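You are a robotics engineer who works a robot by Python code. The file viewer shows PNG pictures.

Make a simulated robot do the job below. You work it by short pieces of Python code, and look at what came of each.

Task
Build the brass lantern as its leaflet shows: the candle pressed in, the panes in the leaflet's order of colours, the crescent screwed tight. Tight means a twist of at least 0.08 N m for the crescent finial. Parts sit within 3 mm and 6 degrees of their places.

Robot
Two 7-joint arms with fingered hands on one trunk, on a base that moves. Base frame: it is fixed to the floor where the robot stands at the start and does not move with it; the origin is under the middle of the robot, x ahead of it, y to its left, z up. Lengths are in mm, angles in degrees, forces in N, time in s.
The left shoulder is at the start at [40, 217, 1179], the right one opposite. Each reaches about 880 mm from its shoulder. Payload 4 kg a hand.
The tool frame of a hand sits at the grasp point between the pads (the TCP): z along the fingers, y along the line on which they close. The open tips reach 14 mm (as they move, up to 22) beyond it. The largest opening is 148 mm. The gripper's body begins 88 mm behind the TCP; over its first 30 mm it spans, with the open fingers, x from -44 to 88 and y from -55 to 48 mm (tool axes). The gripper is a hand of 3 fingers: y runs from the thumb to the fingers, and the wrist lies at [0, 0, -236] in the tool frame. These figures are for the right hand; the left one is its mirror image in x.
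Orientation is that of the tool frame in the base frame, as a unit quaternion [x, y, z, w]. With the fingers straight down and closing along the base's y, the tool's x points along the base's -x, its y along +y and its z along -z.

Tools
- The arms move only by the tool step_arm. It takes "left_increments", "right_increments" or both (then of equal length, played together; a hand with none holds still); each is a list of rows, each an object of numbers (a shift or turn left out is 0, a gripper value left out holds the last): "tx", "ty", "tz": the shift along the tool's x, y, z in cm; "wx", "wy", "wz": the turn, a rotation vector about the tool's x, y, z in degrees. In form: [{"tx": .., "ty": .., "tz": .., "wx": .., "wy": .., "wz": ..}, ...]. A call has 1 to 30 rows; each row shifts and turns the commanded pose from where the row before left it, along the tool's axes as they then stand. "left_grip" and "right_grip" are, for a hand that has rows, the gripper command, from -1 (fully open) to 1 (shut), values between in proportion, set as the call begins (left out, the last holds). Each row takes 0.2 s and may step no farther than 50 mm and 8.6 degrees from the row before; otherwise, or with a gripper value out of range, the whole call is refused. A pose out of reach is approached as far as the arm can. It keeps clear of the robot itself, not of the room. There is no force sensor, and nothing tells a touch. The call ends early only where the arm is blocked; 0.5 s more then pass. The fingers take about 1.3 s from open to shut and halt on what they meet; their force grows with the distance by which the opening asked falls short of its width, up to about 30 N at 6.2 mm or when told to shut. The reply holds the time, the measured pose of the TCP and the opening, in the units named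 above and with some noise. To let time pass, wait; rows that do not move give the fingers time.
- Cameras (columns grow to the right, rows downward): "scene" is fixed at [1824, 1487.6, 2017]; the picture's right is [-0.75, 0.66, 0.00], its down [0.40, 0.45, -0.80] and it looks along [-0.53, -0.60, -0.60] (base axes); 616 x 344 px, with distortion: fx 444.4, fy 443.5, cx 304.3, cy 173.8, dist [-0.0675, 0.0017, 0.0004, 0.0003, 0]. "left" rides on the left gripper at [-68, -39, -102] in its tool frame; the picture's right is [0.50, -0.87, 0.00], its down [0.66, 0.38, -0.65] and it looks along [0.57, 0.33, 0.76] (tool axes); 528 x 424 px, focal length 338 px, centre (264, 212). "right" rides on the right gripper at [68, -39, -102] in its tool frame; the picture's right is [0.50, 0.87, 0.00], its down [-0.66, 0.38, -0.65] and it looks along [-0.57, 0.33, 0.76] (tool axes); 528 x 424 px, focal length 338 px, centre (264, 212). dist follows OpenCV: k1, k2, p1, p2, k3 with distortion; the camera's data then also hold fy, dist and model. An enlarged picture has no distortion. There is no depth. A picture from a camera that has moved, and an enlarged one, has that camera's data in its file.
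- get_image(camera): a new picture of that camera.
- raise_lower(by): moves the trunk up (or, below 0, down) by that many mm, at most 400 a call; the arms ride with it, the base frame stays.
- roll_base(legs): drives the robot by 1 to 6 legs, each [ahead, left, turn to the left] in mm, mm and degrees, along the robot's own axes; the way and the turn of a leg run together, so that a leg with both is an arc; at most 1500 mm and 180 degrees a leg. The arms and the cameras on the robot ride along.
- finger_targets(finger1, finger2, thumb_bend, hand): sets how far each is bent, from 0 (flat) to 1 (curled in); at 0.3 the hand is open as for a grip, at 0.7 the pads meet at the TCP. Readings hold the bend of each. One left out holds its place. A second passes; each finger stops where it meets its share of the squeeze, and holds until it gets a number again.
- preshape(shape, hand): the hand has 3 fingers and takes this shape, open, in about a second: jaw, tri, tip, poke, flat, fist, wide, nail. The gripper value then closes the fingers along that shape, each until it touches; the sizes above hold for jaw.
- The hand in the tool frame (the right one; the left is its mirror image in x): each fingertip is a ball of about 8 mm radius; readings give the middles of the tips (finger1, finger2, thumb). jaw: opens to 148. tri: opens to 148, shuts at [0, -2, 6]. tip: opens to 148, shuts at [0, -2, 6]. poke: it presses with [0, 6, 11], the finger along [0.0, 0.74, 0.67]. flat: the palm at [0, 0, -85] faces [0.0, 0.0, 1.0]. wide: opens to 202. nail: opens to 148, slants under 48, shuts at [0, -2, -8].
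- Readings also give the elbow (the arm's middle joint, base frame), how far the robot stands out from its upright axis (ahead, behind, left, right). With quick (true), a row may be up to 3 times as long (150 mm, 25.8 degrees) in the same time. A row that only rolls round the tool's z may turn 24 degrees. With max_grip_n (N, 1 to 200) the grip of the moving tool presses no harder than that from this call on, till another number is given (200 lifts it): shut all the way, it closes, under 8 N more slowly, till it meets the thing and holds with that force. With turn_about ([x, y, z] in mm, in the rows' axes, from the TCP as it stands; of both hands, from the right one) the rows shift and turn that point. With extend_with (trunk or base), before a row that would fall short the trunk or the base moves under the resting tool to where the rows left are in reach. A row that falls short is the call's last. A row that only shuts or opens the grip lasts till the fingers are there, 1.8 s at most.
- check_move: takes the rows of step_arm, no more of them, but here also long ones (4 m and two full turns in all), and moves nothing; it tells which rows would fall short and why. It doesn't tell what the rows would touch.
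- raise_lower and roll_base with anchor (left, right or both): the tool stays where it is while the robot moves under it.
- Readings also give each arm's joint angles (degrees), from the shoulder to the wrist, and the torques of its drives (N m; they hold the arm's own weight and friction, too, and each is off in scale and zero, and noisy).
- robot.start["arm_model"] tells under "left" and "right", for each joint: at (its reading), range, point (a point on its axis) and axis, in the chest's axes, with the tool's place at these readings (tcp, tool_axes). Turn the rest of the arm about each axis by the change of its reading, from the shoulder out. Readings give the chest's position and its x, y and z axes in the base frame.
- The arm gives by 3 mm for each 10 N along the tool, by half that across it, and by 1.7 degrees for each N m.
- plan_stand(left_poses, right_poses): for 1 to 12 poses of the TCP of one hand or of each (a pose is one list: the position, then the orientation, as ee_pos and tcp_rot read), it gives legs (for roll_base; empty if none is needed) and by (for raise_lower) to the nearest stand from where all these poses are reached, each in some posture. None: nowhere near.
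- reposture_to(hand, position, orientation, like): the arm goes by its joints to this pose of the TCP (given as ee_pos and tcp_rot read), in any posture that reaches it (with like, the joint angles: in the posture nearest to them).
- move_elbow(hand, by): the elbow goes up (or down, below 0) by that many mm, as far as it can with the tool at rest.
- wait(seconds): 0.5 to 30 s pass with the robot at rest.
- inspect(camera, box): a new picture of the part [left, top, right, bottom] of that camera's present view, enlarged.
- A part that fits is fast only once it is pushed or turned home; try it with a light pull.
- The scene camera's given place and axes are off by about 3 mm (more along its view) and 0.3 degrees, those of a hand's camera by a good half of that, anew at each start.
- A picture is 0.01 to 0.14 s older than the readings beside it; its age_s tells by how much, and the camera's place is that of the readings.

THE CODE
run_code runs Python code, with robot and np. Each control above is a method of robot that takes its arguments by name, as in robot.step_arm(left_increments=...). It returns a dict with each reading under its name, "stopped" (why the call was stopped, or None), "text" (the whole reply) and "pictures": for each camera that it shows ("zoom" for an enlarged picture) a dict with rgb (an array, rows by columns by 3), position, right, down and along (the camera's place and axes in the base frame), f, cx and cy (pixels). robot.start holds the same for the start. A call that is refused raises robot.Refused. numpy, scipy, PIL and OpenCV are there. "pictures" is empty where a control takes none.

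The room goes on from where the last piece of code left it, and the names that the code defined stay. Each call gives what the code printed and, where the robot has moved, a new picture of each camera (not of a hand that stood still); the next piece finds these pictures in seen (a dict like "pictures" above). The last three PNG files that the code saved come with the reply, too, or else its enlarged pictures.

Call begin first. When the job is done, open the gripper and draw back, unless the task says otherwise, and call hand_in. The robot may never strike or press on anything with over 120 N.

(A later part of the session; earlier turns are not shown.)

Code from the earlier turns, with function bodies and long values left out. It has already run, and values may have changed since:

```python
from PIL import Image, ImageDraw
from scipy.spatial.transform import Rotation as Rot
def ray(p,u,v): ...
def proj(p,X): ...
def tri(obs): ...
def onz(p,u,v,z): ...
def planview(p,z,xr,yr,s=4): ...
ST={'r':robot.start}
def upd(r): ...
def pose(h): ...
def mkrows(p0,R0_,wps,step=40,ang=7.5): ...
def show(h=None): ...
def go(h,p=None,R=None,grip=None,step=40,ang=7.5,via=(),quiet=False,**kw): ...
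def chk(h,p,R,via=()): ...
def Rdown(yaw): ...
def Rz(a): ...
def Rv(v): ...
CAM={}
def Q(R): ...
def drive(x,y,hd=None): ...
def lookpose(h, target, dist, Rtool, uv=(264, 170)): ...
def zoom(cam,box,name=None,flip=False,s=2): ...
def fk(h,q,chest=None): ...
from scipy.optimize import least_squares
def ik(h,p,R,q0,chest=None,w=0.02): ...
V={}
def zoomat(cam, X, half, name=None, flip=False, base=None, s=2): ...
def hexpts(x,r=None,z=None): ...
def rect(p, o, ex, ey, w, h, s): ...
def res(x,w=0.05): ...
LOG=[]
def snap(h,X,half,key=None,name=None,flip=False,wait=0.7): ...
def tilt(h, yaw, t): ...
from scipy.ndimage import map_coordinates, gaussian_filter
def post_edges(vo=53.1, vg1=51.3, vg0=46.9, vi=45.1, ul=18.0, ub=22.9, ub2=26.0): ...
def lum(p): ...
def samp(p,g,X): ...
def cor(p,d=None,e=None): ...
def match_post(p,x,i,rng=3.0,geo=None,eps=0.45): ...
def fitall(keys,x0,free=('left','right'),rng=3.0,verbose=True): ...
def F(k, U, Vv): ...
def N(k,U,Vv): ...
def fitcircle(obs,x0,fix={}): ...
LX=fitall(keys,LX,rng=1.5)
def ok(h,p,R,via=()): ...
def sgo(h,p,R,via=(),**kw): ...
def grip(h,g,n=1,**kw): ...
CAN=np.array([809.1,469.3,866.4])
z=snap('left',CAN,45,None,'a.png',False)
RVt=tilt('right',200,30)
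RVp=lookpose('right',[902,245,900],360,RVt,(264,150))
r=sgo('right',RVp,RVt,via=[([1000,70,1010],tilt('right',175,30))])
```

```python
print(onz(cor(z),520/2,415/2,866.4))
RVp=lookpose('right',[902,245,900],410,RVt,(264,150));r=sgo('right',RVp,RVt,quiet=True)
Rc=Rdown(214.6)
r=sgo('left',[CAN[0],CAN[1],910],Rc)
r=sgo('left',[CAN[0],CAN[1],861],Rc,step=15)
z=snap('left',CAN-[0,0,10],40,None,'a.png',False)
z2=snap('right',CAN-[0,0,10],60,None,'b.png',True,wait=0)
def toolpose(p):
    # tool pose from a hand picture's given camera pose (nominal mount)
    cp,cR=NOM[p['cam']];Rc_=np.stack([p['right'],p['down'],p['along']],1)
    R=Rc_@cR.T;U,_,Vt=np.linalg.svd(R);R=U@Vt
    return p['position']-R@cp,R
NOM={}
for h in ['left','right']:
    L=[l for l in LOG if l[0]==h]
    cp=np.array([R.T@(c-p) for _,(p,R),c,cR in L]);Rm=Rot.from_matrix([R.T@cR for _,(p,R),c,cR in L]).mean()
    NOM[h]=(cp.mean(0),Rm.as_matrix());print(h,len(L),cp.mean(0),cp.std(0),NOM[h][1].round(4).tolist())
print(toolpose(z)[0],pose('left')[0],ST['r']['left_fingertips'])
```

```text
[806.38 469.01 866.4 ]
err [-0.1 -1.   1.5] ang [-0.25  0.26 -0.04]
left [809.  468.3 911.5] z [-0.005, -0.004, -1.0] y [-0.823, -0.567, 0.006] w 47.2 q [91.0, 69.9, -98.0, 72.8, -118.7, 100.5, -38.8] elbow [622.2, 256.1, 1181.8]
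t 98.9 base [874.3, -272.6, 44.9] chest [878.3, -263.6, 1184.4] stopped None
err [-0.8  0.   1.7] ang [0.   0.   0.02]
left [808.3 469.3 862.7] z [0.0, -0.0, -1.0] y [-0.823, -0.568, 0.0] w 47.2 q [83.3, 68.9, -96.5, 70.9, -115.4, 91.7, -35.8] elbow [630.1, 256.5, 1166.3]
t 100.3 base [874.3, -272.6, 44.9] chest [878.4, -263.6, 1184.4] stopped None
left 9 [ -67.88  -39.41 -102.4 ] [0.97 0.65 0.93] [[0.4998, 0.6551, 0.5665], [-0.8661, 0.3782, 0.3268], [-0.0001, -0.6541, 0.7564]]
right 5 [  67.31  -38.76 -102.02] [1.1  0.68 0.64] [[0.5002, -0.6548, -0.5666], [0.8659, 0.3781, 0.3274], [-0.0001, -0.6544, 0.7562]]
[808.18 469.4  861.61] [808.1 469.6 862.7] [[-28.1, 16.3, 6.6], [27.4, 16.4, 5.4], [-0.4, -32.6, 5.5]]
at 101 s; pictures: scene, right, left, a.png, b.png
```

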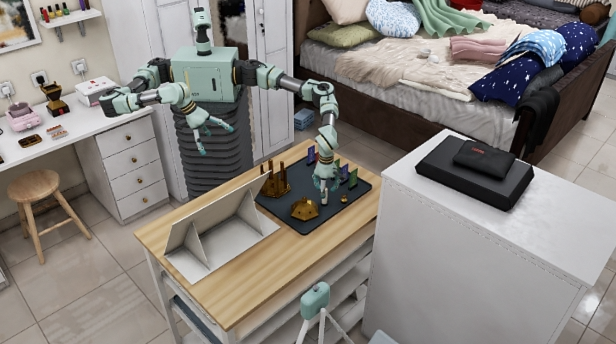

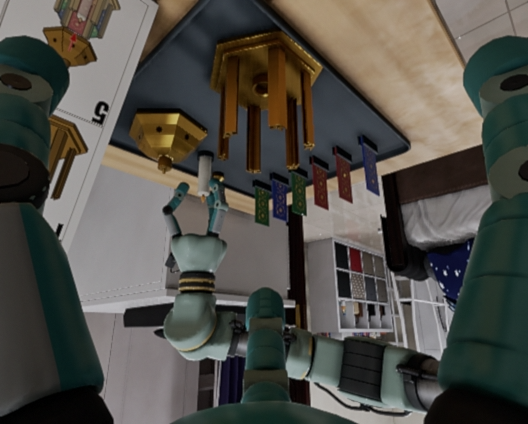

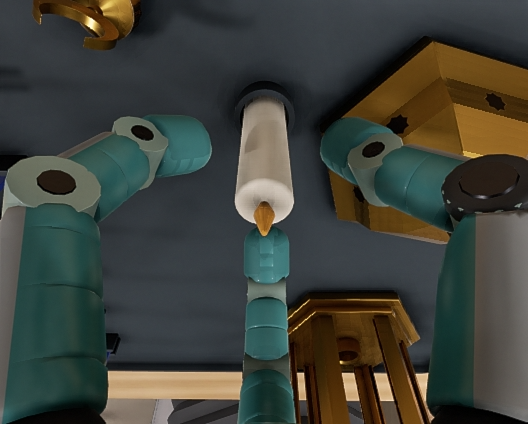

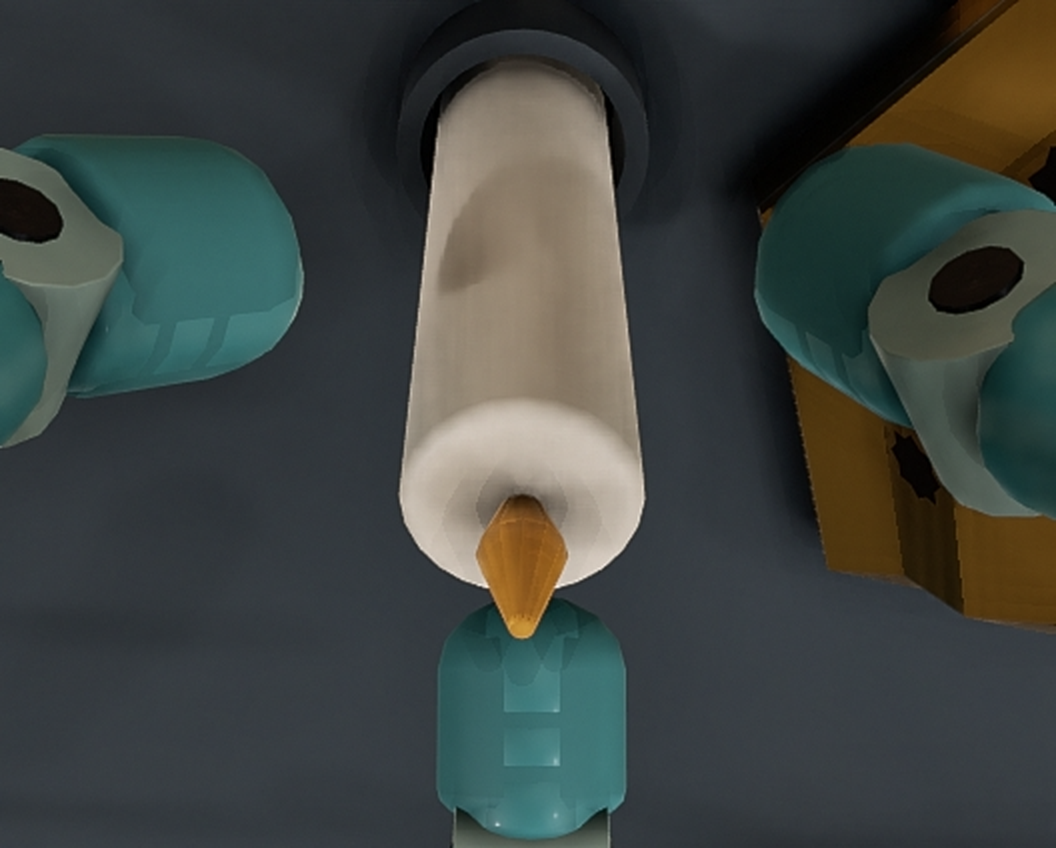

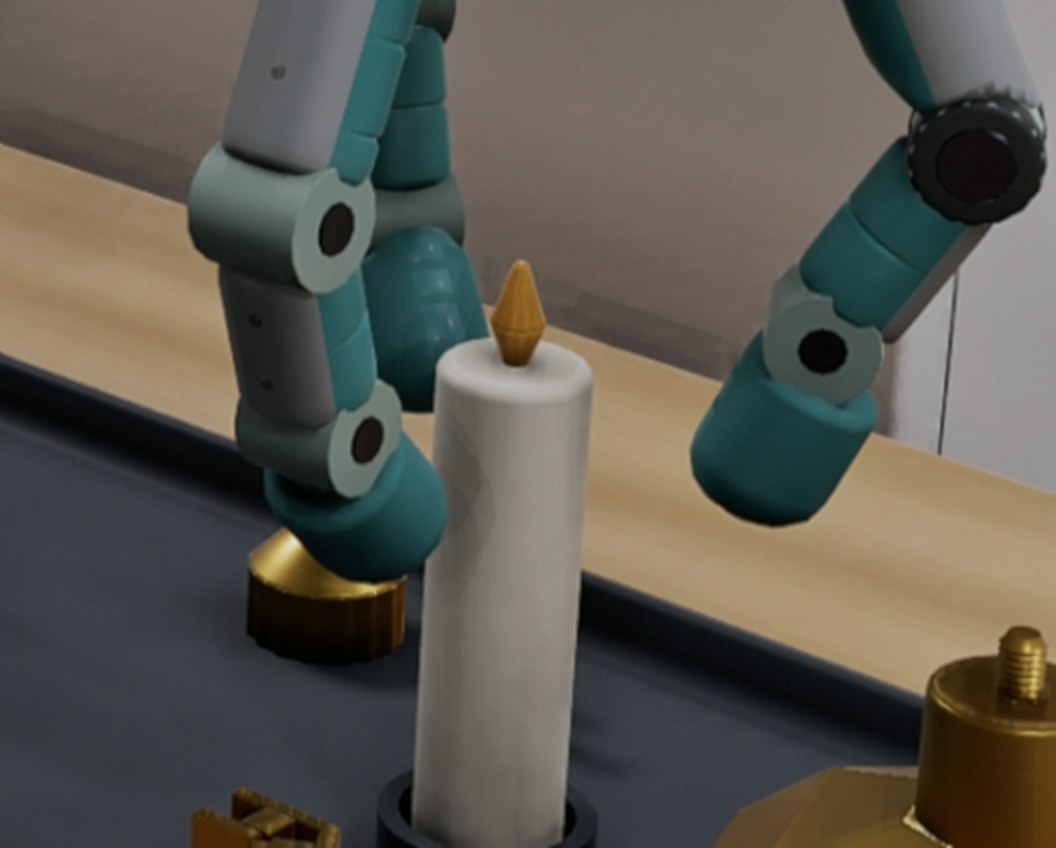

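```python
NOM['left']=(np.array([-67.9,-39.2,-102.2]),NOM['left'][1]);NOM['right']=(np.array([67.9,-39.2,-102.2]),NOM['right'][1])
def ft(h='left'):
    r=ST['r'];print('w',r[h+'_width'],r[h+'_fingertips'],'tq',r[h+'_joint torques'])
grip('left',0.58)
grip('left',1.0,max_grip_n=25)
z=snap('left',CAN-[0,0,10],40,None,'a.png',False)
z2=snap('right',CAN-[0,0,30],70,None,'b.png',True,wait=0)
ft();print(pose('left')[0],toolpose(z)[0])
```

```text
w 30.4 [[-18.1, 9.0, 5.1], [18.7, 11.3, 5.3], [-0.3, -21.8, 6.0]] [0.63, 0.63, 0.62] None
w 19.0 [[-14.1, 7.9, 5.9], [14.1, 7.7, 4.8], [-0.4, -14.7, 4.6]] [0.66, 0.66, 0.65] None
w 19.4 [[-14.1, 7.9, 5.9], [14.1, 7.7, 4.8], [-0.4, -14.7, 4.6]] tq [18.58, 2.13, 6.52, -0.18, -0.08, -0.12, -0.03]
[808.1 469.6 862.7] [808.26 469.45 861.76]
at 104 s; pictures: scene, left, a.png, b.png
```

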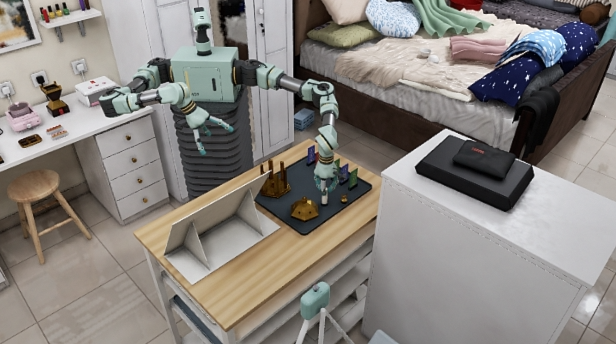

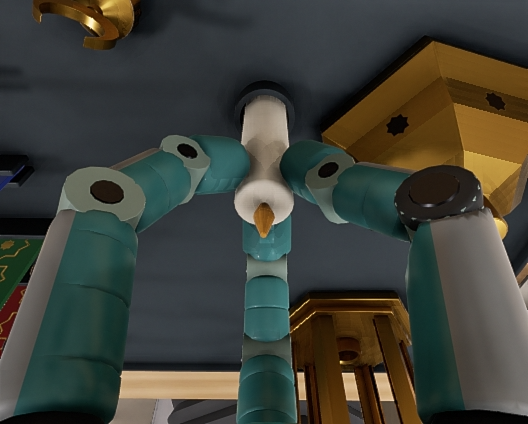

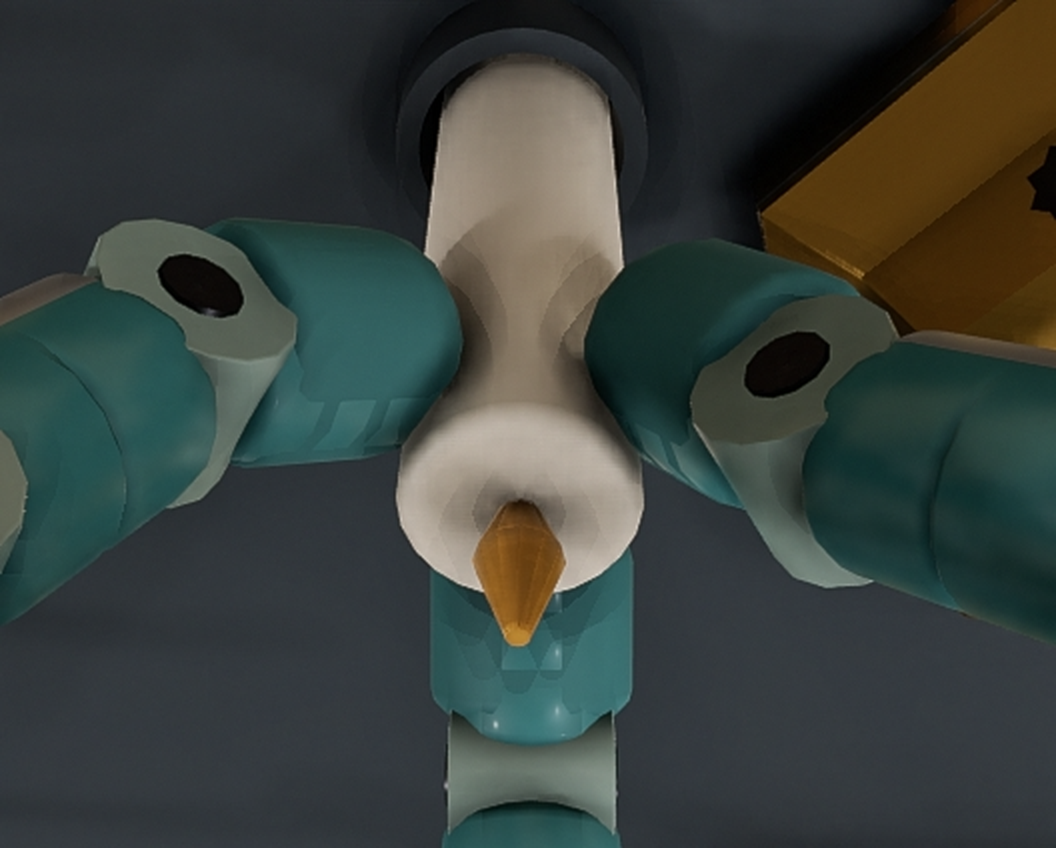

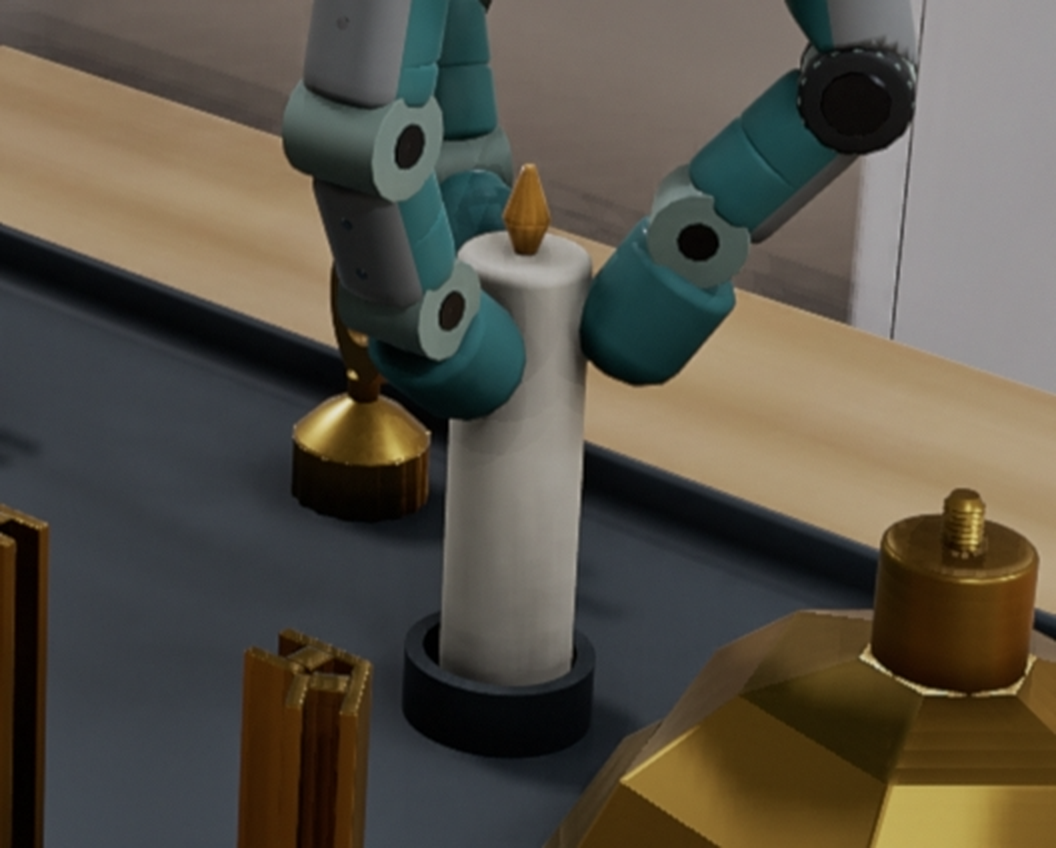

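```python
def rel(h,d=(0,0,0),w=(0,0,0),step=40,ang=7.5,quiet=False,**kw):
    # relative move in base axes (rotation about TCP)
    p,R=pose(h)
    return go(h,p+np.array(d,float),Rv(w)@R,step=step,ang=ang,quiet=quiet,**kw)
rel('left',[0,0,24],step=8)
rel('left',[0,0,125],step=25)
r=sgo('left',[LX[0],LX[1],1005],Rc,step=25)
r=sgo('left',[LX[0],LX[1],960],Rc,step=15)
z=snap('left',[LX[0],LX[1],890],65,'K1','a.png',False)
z2=snap('right',[LX[0],LX[1],920],70,'K2','b.png',True,wait=0)
ft()
```

```text
err [-0.9 -0.2 -2.4] ang [-0.05 -0.1   0.  ]
left [807.2 469.4 884.3] z [0.002, -0.001, -1.0] y [-0.823, -0.568, -0.001] w 19.4 q [86.5, 69.6, -96.8, 71.6, -116.9, 95.6, -37.4] elbow [626.4, 255.2, 1170.8]
t 105.1 base [874.3, -272.6, 44.9] chest [878.3, -263.7, 1184.4] stopped None
err [ 1.  -0.6  1.3] ang [-0.   -0.   -0.05]
left [ 808.2  468.8 1010.6] z [0.002, -0.001, -1.0] y [-0.824, -0.567, -0.001] w 19.4 q [102.2, 69.9, -97.4, 72.5, -126.2, 116.5, -47.0] elbow [624.2, 252.6, 1222.1]
t 106.5 base [874.3, -272.6, 44.9] chest [877.8, -263.8, 1193.7] stopped None
err [-0.16 -2.58 -1.5 ] ang [0.   0.   0.02]
left [ 901.6  242.  1003.5] z [0.0, -0.0, -1.0] y [-0.823, -0.568, 0.0] w 19.5 q [96.5, 70.1, -87.3, 124.3, -123.2, 118.1, 4.3] elbow [620.4, 256.4, 1210.4]
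t 109.0 base [874.3, -272.6, 44.9] chest [878.8, -264.5, 1190.3] stopped None
err [-0.66  2.12  0.7 ] ang [0.   0.   0.02]
left [901.1 246.7 960.7] z [0.0, -0.0, -1.0] y [-0.823, -0.568, 0.0] w 19.5 q [88.8, 70.5, -86.4, 124.4, -126.0, 112.5, 6.5] elbow [622.3, 254.4, 1187.2]
t 110.0 base [874.3, -272.6, 44.9] chest [878.0, -264.2, 1187.9] stopped None
w 19.5 [[-14.1, 7.9, 5.9], [14.1, 7.7, 4.8], [0.2, -14.4, 4.8]] tq [15.46, 0.91, 6.33, 0.28, -0.05, -0.03, -0.02]
at 111 s; pictures: scene, left, a.png, b.png
```

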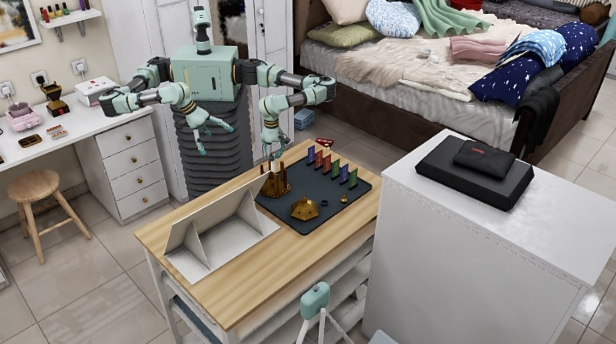

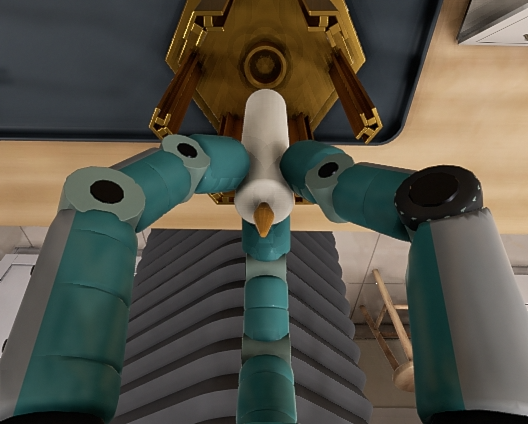

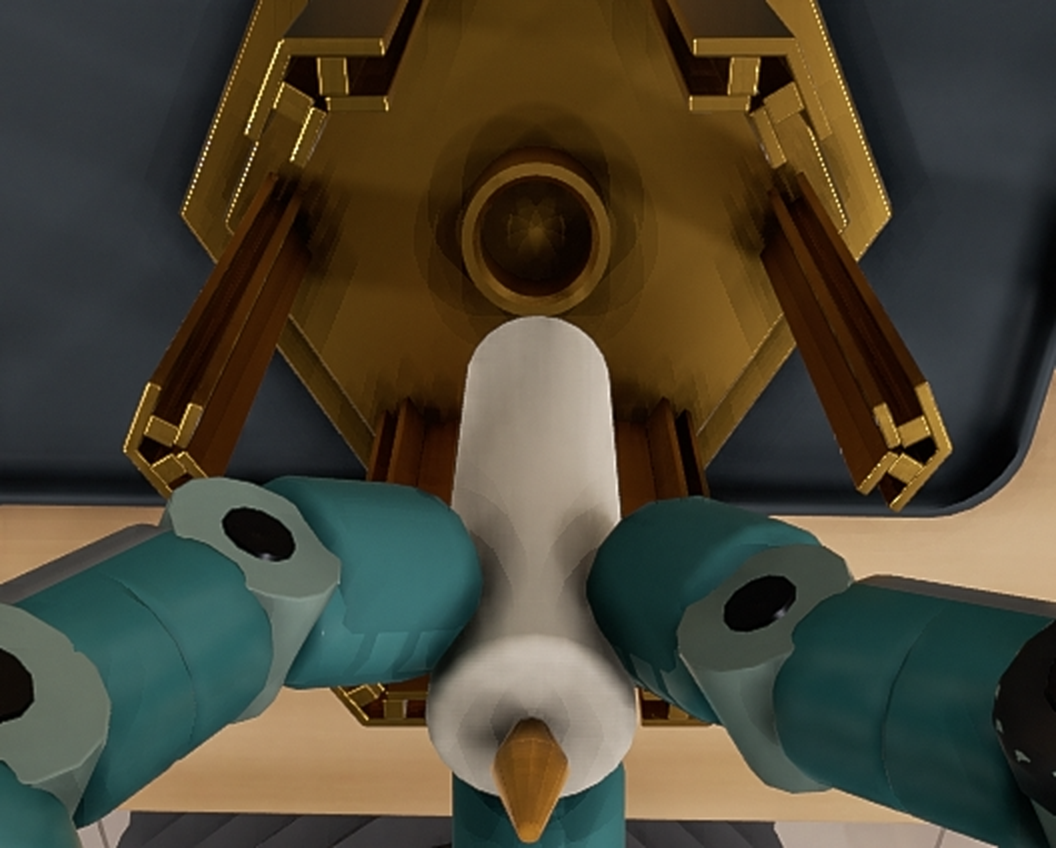

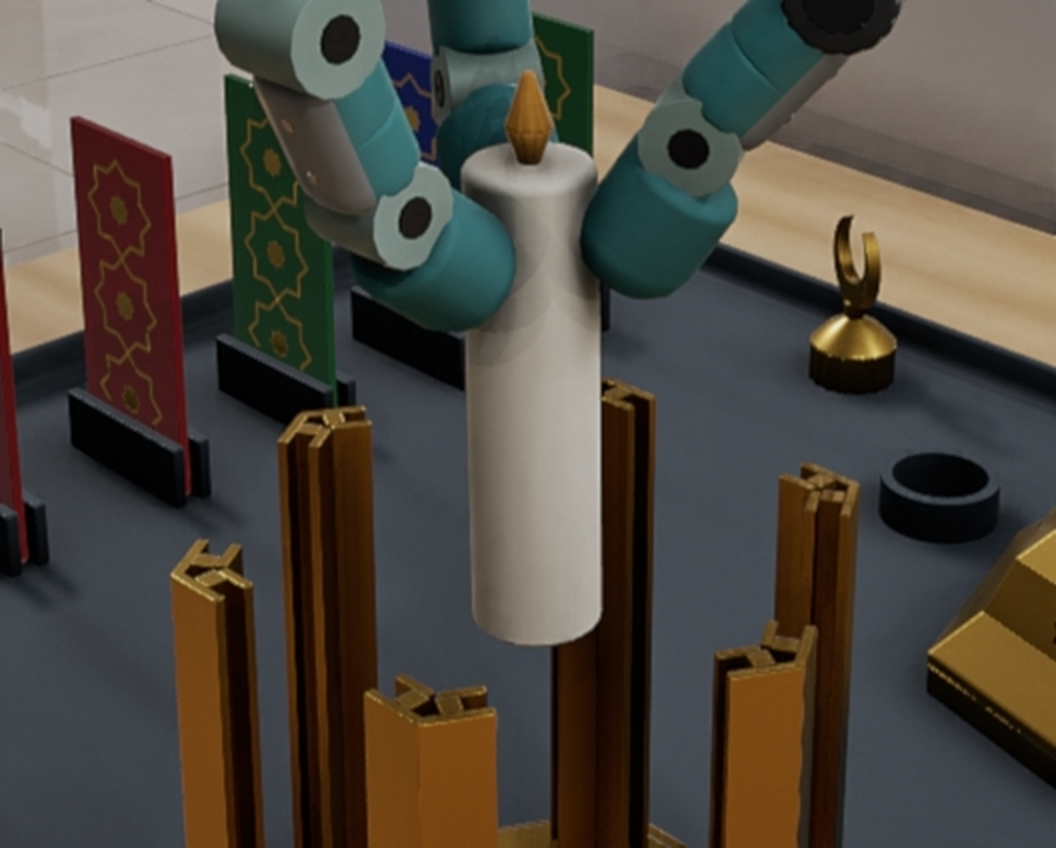

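```python
def register(p,rng=3.5,verbose=True,minsc=0.3,skip=()):
    p['e']=np.zeros(6)
    for it,rg in enumerate([rng,1.2]):
        obs=[]
        for i in range(6):
            if i in skip:continue
            uv,sc,b=match_post(p,LX,i,rg)
            if sc>minsc and 5<uv[0]<p['rgb'].shape[1]-5 and 5<uv[1]<p['rgb'].shape[0]-5:obs.append((i,uv,sc))
        if not obs:print('no posts');return
        P=hexpts(LX)
        def res(e):
            c=cor(p,None,e)
            return np.concatenate([(proj(c,P[i])-uv)*np.linalg.norm(P[i]-c['position'])/c['f'] for i,uv,sc in obs]+[0.08*e/[.8,.8,.8,.1,.1,.1]])
        s=least_squares(res,p['e'],loss='soft_l1',f_scale=0.15);p['e']=s.x
    if verbose:print('reg',p['cam'],s.x,[(o[0],round(o[2],2)) for o in obs],np.abs(s.fun[:2*len(obs)]).max().round(2))
def col(p):
    if 'col' not in p:p['col']=[gaussian_filter(np.sqrt(p['rgb'][...,c].astype(float)+4),0.6) for c in range(3)]
    return p['col']
def edgefit(model,x0,views,prior=None,ranges=(12,5,2.5,2),verbose=True,thr=0.25):
    # model(x,cam)->(points,tangents)
    x=np.array(x0,float);cs=[cor(p) for p in views]
    for rg in ranges:
        data=[]
        for p,c in zip(views,cs):
            P,T=model(x,c);uv=proj(c,P);t=proj(c,P+0.1*T)-uv;t/=np.linalg.norm(t,axis=1,keepdims=True)+1e-12;n=np.stack([-t[:,1],t[:,0]],1)
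            s=np.arange(-rg-1,rg+1.01,0.25);G=0
            for ch in col(p):
                I=0
                for o in (-1.5,0,1.5):
                    q=uv[:,None]+s[None,:,None]*n[:,None]+o*t[:,None]
                    I=I+map_coordinates(ch,[q[...,1]-.5,q[...,0]-.5],order=1,mode='nearest')/3
                G=G+((I[:,8:]-I[:,:-8])/2)**2
            G=np.sqrt(G);ss=s[4:-4];j=(G*np.exp(-0.5*(ss/(1.2*rg))**2)).argmax(1);g=G[np.arange(len(j)),j]
            H,W=p['rgb'].shape[:2]
            w=(g>thr)&(j>0)&(j<len(ss)-1)&(uv[:,0]>2)&(uv[:,0]<W-2)&(uv[:,1]>2)&(uv[:,1]<H-2)
            mm=np.linalg.norm(P-c['position'],axis=1)/c['f']
            data.append((uv+ss[j][:,None]*n,n,w,mm))
        def res(x):
            o=[]
            for c,(tg,n,w,mm) in zip(cs,data):
                P,T=model(x,c);o.append((((proj(c,P)-tg)*n).sum(1)*mm)[w])
            if prior is not None:o.append(prior(x))
            return np.concatenate(o)
        s=least_squares(res,x,loss='cauchy',f_scale=max(0.1,0.05*rg));x=s.x
    if verbose:print('fit',x,'med res',np.median(np.abs(s.fun)).round(3),'n',[int(d[2].sum()) for d in data],'of',[len(d[2]) for d in data])
    return x
def overlay(p,P,name,flip=False,colr=(0,255,255),s=2,extra=None):
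    a=p['rgb'];H,W=a.shape[:2];uv=proj(cor(p),np.array(P))
    if flip:a=a[::-1,::-1];uv=np.array([W,H])-uv
    im=Image.fromarray(a).resize((W*s,H*s),Image.LANCZOS);d=ImageDraw.Draw(im)
    for u,v in uv*s:d.ellipse([u-1,v-1,u+1,v+1],fill=colr)
    if extra is not None:
        uv=proj(cor(p),np.array(extra))
        if flip:uv=np.array([W,H])-uv
        for u,v in uv*s:d.ellipse([u-1,v-1,u+1,v+1],fill=(255,0,255))
    im.save(name)
def candle_model(x,c):
    B=x[:3];a=np.array([x[3]/57.3,x[4]/57.3,1]);a/=np.linalg.norm(a);r=x[5]
    v=c['position']-B;v-=a*(v@a);D=np.linalg.norm(v);v/=D;w=np.cross(a,v);ph=np.arccos(r/D)
    P=[];T=[]
    for sg in (1,-1):
        for h in np.linspace(4,52,25):P.append(B+a*h+r*(v*np.cos(ph)+sg*w*np.sin(ph)));T.append(a)
    for t in np.linspace(-1.1,1.1,15):P.append(B+a*0.3+(r-0.3)*(v*np.cos(t)+w*np.sin(t)));T.append(-v*np.sin(t)+w*np.cos(t))
    return np.array(P),np.array(T)
register(V['K1'],skip=(3,4,5));register(V['K2'])
print(tri([N('K1',528,835),F('K2',528,74)]))
x=edgefit(candle_model,[902.5,248.5,884,-1,-2,11],[V['K1'],V['K2']])
overlay(V['K1'],candle_model(x,cor(V['K1']))[0],'a.png');overlay(V['K2'],candle_model(x,cor(V['K2']))[0],'b.png',True)
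```

```text
reg left [-0.65 -1.02 -0.69 -0.06  0.    0.02] [(0, 0.88), (1, 0.54), (2, 0.56)] 0.08
reg right [-0.51 -0.74  0.96 -0.1   0.03  0.07] [(0, 0.41), (1, 0.43), (3, 0.58), (4, 0.59), (5, 0.3)] 0.09
(array([900.53, 245.91, 981.97]), array([0.06, 0.06]))
fit [901.7  246.77 884.7   -0.55  -0.63  11.11] med res 0.076 n [55, 65] of [65, 65]
at 111 s; pictures: a.png, b.png
```

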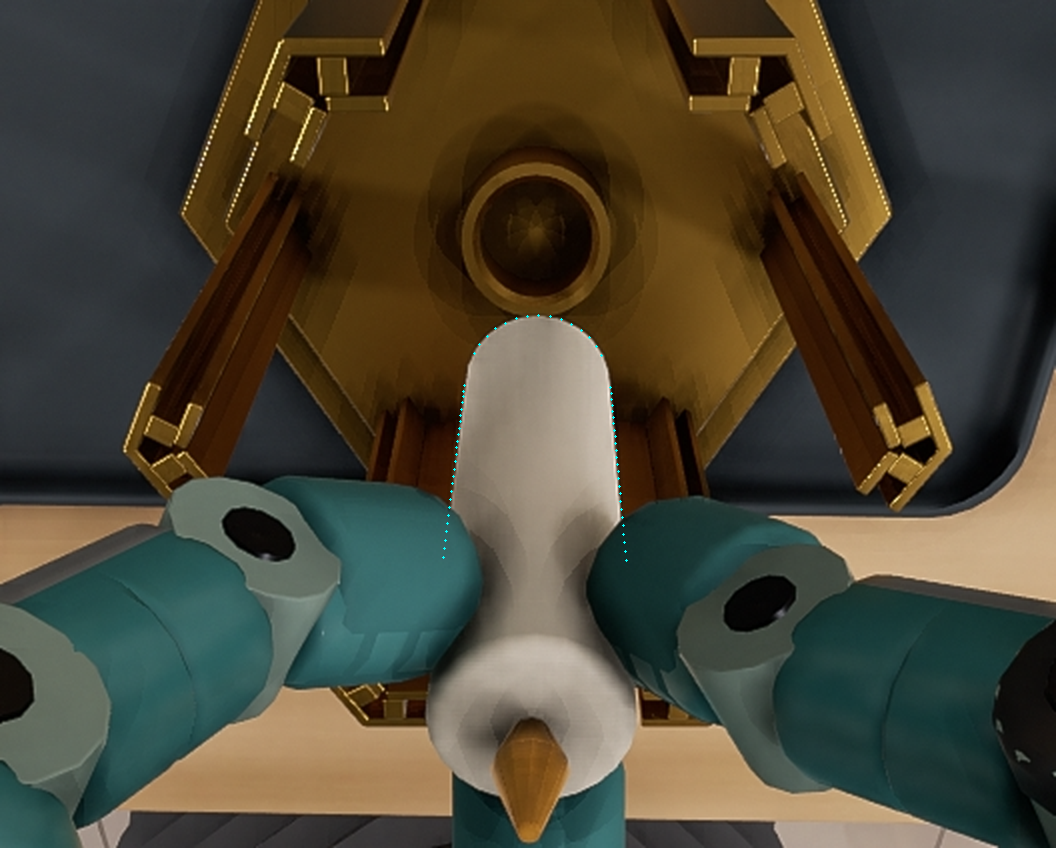

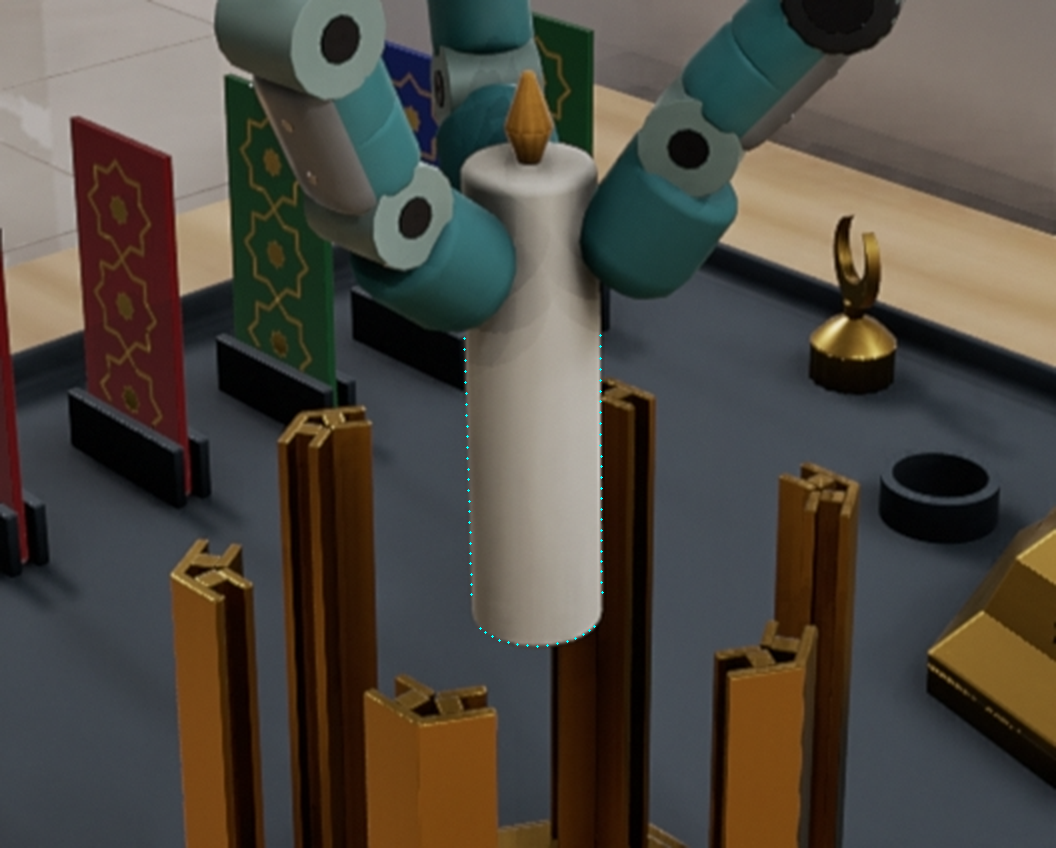

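```python
def correct(h,pt,dpt,w=(0,0,0),**kw):
    p,R=pose(h);pt=np.array(pt,float)
    d=Rv(w)@(p-pt)+pt+np.array(dpt,float)-p
    return rel(h,d,w,**kw)
SOC=np.array([901.85,244.65,812.2])
correct('left',x[:3],[SOC[0]-x[0],SOC[1]-x[1],-10],[x[4],-x[3],0],quiet=True)
rel('left',[0,0,-57],step=8)
z=snap('left',[LX[0],LX[1],830],60,'K1','a.png',False)
z2=snap('right',[LX[0],LX[1],865],70,'K2','b.png',True,wait=0)
ft()
```

```text
err [-0.4 -0.7 -2. ] ang [0.  0.  0.1]
left [902.1 245.3 893.2] z [-0.012, -0.005, -1.0] y [-0.823, -0.567, 0.013] w 19.5 q [79.1, 69.4, -87.2, 123.0, -129.9, 104.6, 10.3] elbow [623.9, 256.3, 1153.0]
t 113.4 base [874.3, -272.6, 44.9] chest [878.7, -264.9, 1182.9] stopped None
w 19.5 [[-14.1, 7.9, 5.9], [14.1, 7.7, 4.8], [0.2, -14.4, 4.8]] tq [15.95, 3.14, 6.35, 1.25, -0.02, -0.02, 0.01]
at 114 s; pictures: scene, left, a.png, b.png
```

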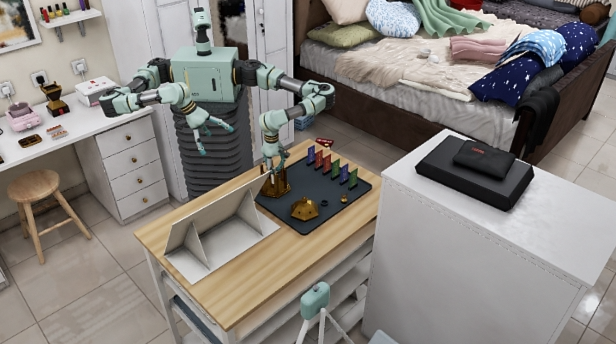

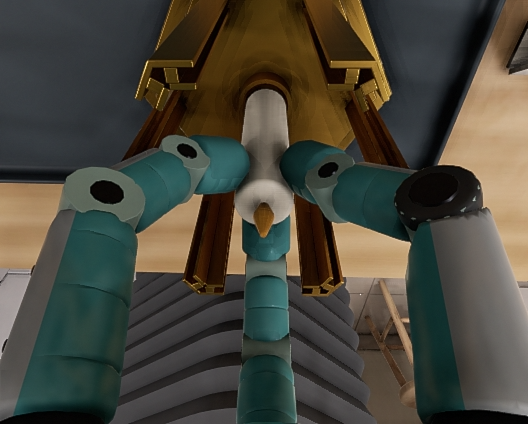

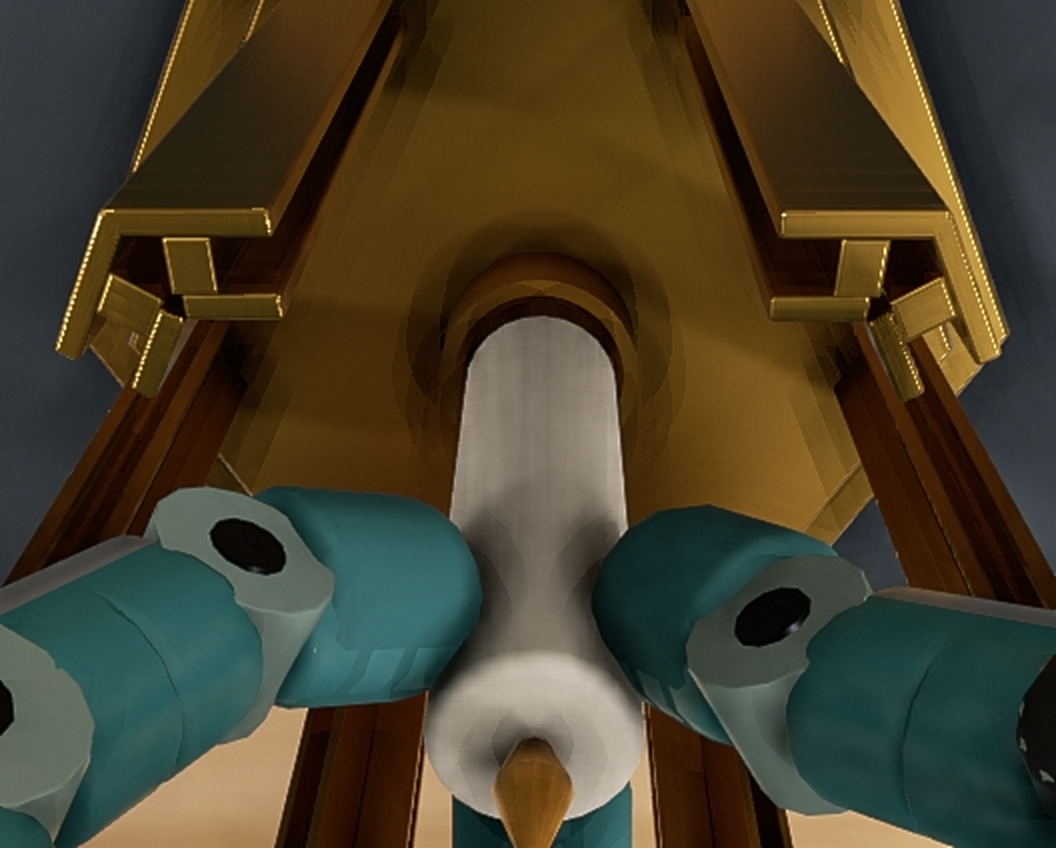

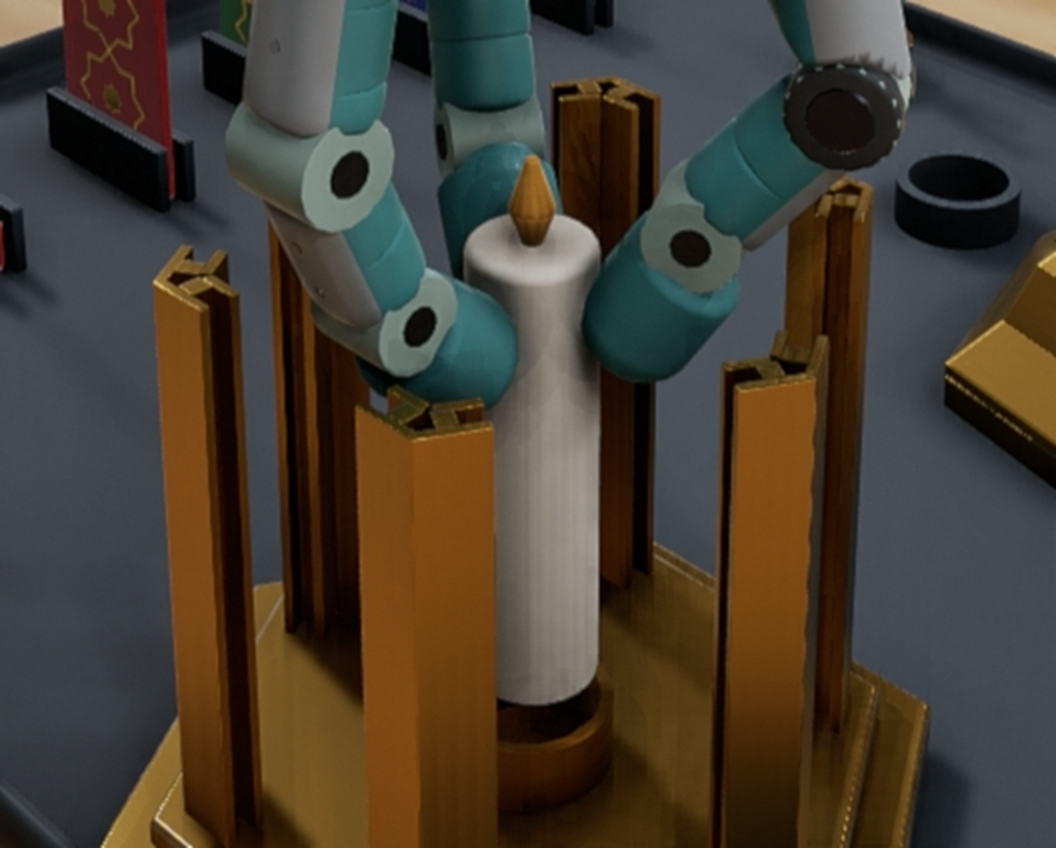

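```python
z=snap('left',[LX[0],LX[1],880],75,'K1',None,False,wait=0)
register(V['K1'],skip=(0,3));register(V['K2'])
def candle_model2(x,c):
    P,T=candle_model(np.r_[x,11.1],c);return P,T
x=edgefit(candle_model2,[901.85,244.65,817.7,0,0],[V['K1'],V['K2']],ranges=(6,3,2),prior=lambda x:0.3*x[3:5])
th=np.radians(np.arange(0,360,10));ring=lambda c,r:np.array(c)+r*np.stack([np.cos(th),np.sin(th),0*th],1)
overlay(V['K1'],candle_model2(x,cor(V['K1']))[0],'a.png',extra=ring(SOC,15));overlay(V['K2'],candle_model2(x,cor(V['K2']))[0],'b.png',True,extra=ring(SOC,15))
```

```text
reg left [-0.8  -0.42 -0.87 -0.09  0.04  0.07] [(1, 0.56), (2, 0.58), (4, 0.38), (5, 0.59)] 0.15
reg right [-0.5  -0.99  0.49 -0.04  0.08  0.04] [(1, 0.31), (2, 0.38), (4, 0.53)] 0.03
fit [901.97 245.59 817.95   0.14   0.3 ] med res 0.096 n [58, 40] of [65, 65]
at 114 s; pictures: a.png, b.png
```

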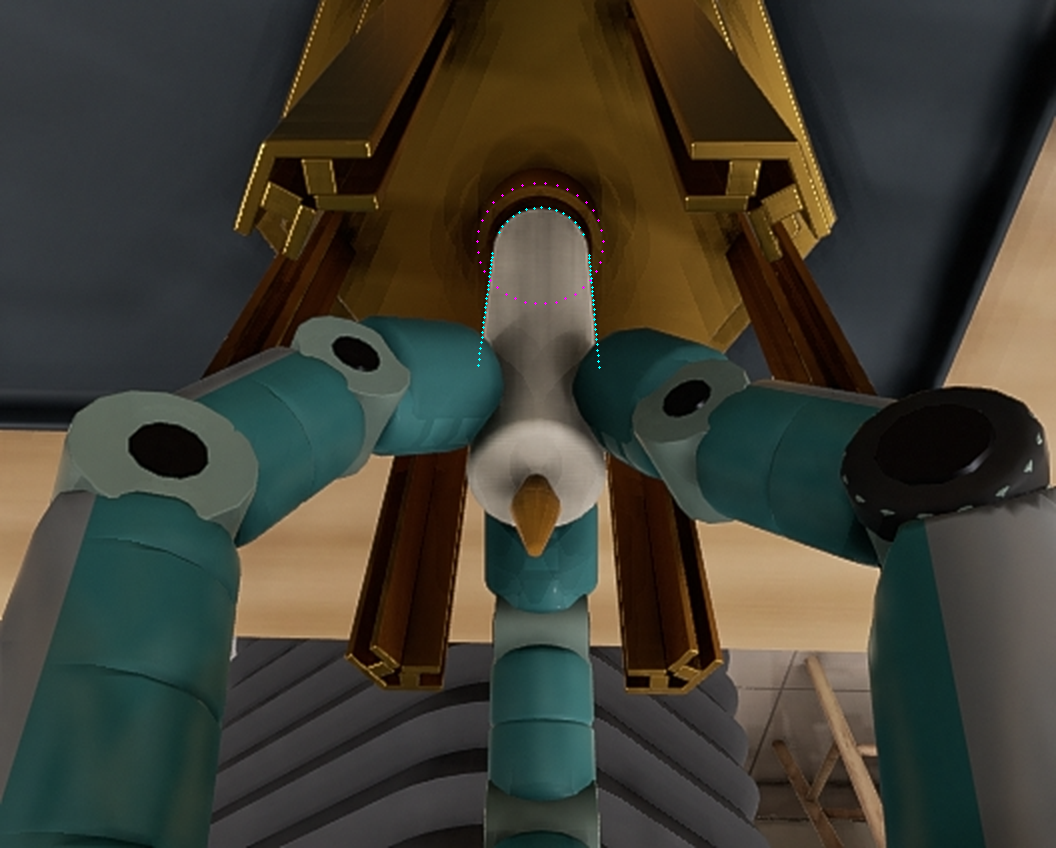

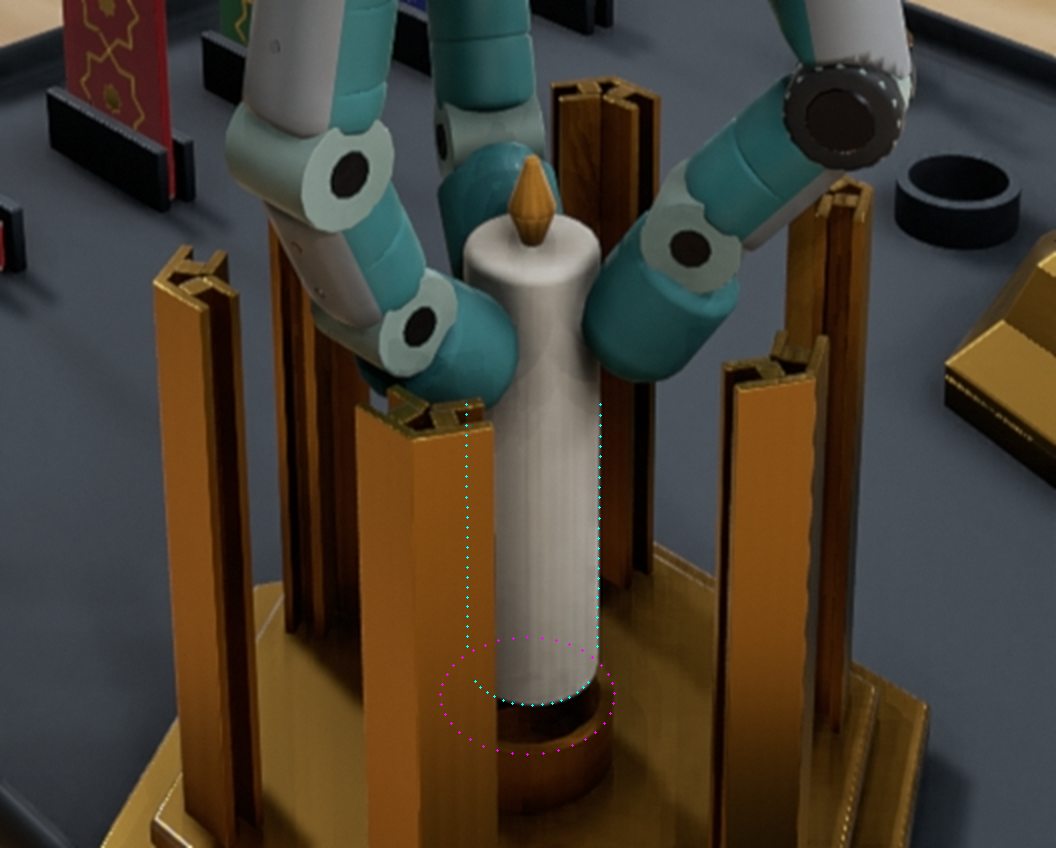

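```python
def jac(h):
    q=np.array(ST['r'][h+'_joint angles'],float);p0,R0_,_=fk(h,q);J=np.zeros((6,7))
    for i in range(7):
        dq=q.copy();dq[i]+=0.1;p,R,_=fk(h,dq)
        J[:3,i]=(p-p0)/1000/np.radians(0.1);J[3:,i]=Rot.from_matrix(R@R0_.T).as_rotvec()/np.radians(0.1)
    return J
def tq(h='left'):return np.array(ST['r'][h+'_joint torques'])
def force(t0,h='left'):
    # force that the hand exerts, from the change of the drive torques
    J=jac(h)[:3].T;w=1/np.array([1,1,.7,.7,.15,.15,.15])
    return np.linalg.lstsq(J*w[:,None],(tq(h)-t0)*w,rcond=None)[0]
rel('left',[-0.1,-0.9,-3],quiet=True);t0=tq();print(pose('left')[0],t0)
def camtcp(h='left'):
    b=robot.get_image(camera=h)['pictures'][h];b['cam']=h;return toolpose(b)[0]
for i in range(7):
    rel('left',[0,0,-2],quiet=True);F_=force(t0);print(i,pose('left')[0],camtcp(),'F',F_,tq())
    if F_[2]<-12:break
z=snap('left',[LX[0],LX[1],830],50,'K1','a.png',False)
z2=snap('right',[LX[0],LX[1],855],70,'K2','b.png',True,wait=0)
ft()
```

```text
[903.  245.4 890.9] [14.78  2.93  6.37  1.29 -0.14 -0.18  0.  ]
0 [902.1 245.1 889.5] [903.4  244.05 888.89] F [ 0.03 -0.31 -0.06] [14.69  1.99  6.44  0.75 -0.06 -0.12  0.04]
1 [901.9 244.1 887.5] [901.96 243.78 887.73] F [-0.17 -0.11 -0.54] [14.92  2.55  6.03  0.69 -0.08 -0.13 -0.04]
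2 [903.5 245.3 886. ] [902.64 244.58 884.64] F [-0.08 -0.07  0.53] [15.37  2.58  6.33  0.59 -0.08 -0.15  0.08]
3 [901.7 245.1 883.8] [903.78 244.37 883.65] F [ 0.08 -0.28 -0.73] [14.76  2.29  6.04  1.13 -0.08 -0.15  0.04]
4 [901.6 244.8 881.5] [902.67 243.5  882.6 ] F [-1.02  0.17  0.49] [15.12  4.1   6.09  0.77 -0.08 -0.05 -0.04]
5 [902.  245.6 880.7] [903.68 244.75 880.97] F [-0.22 -0.02 -0.45] [15.01  2.48  6.    0.94 -0.12 -0.12 -0.01]
6 [902.  245.6 880.5] [903.67 244.74 880.78] F [-0.3  -0.04  0.58] [14.83  2.98  6.57  0.82 -0.09 -0.12  0.02]
w 19.1 [[-14.1, 7.9, 5.9], [14.1, 7.7, 4.8], [0.2, -14.4, 4.8]] tq [15.72, 2.53, 6.17, 1.57, -0.02, -0.01, -0.02]
at 119 s; pictures: scene, left, a.png, b.png
```

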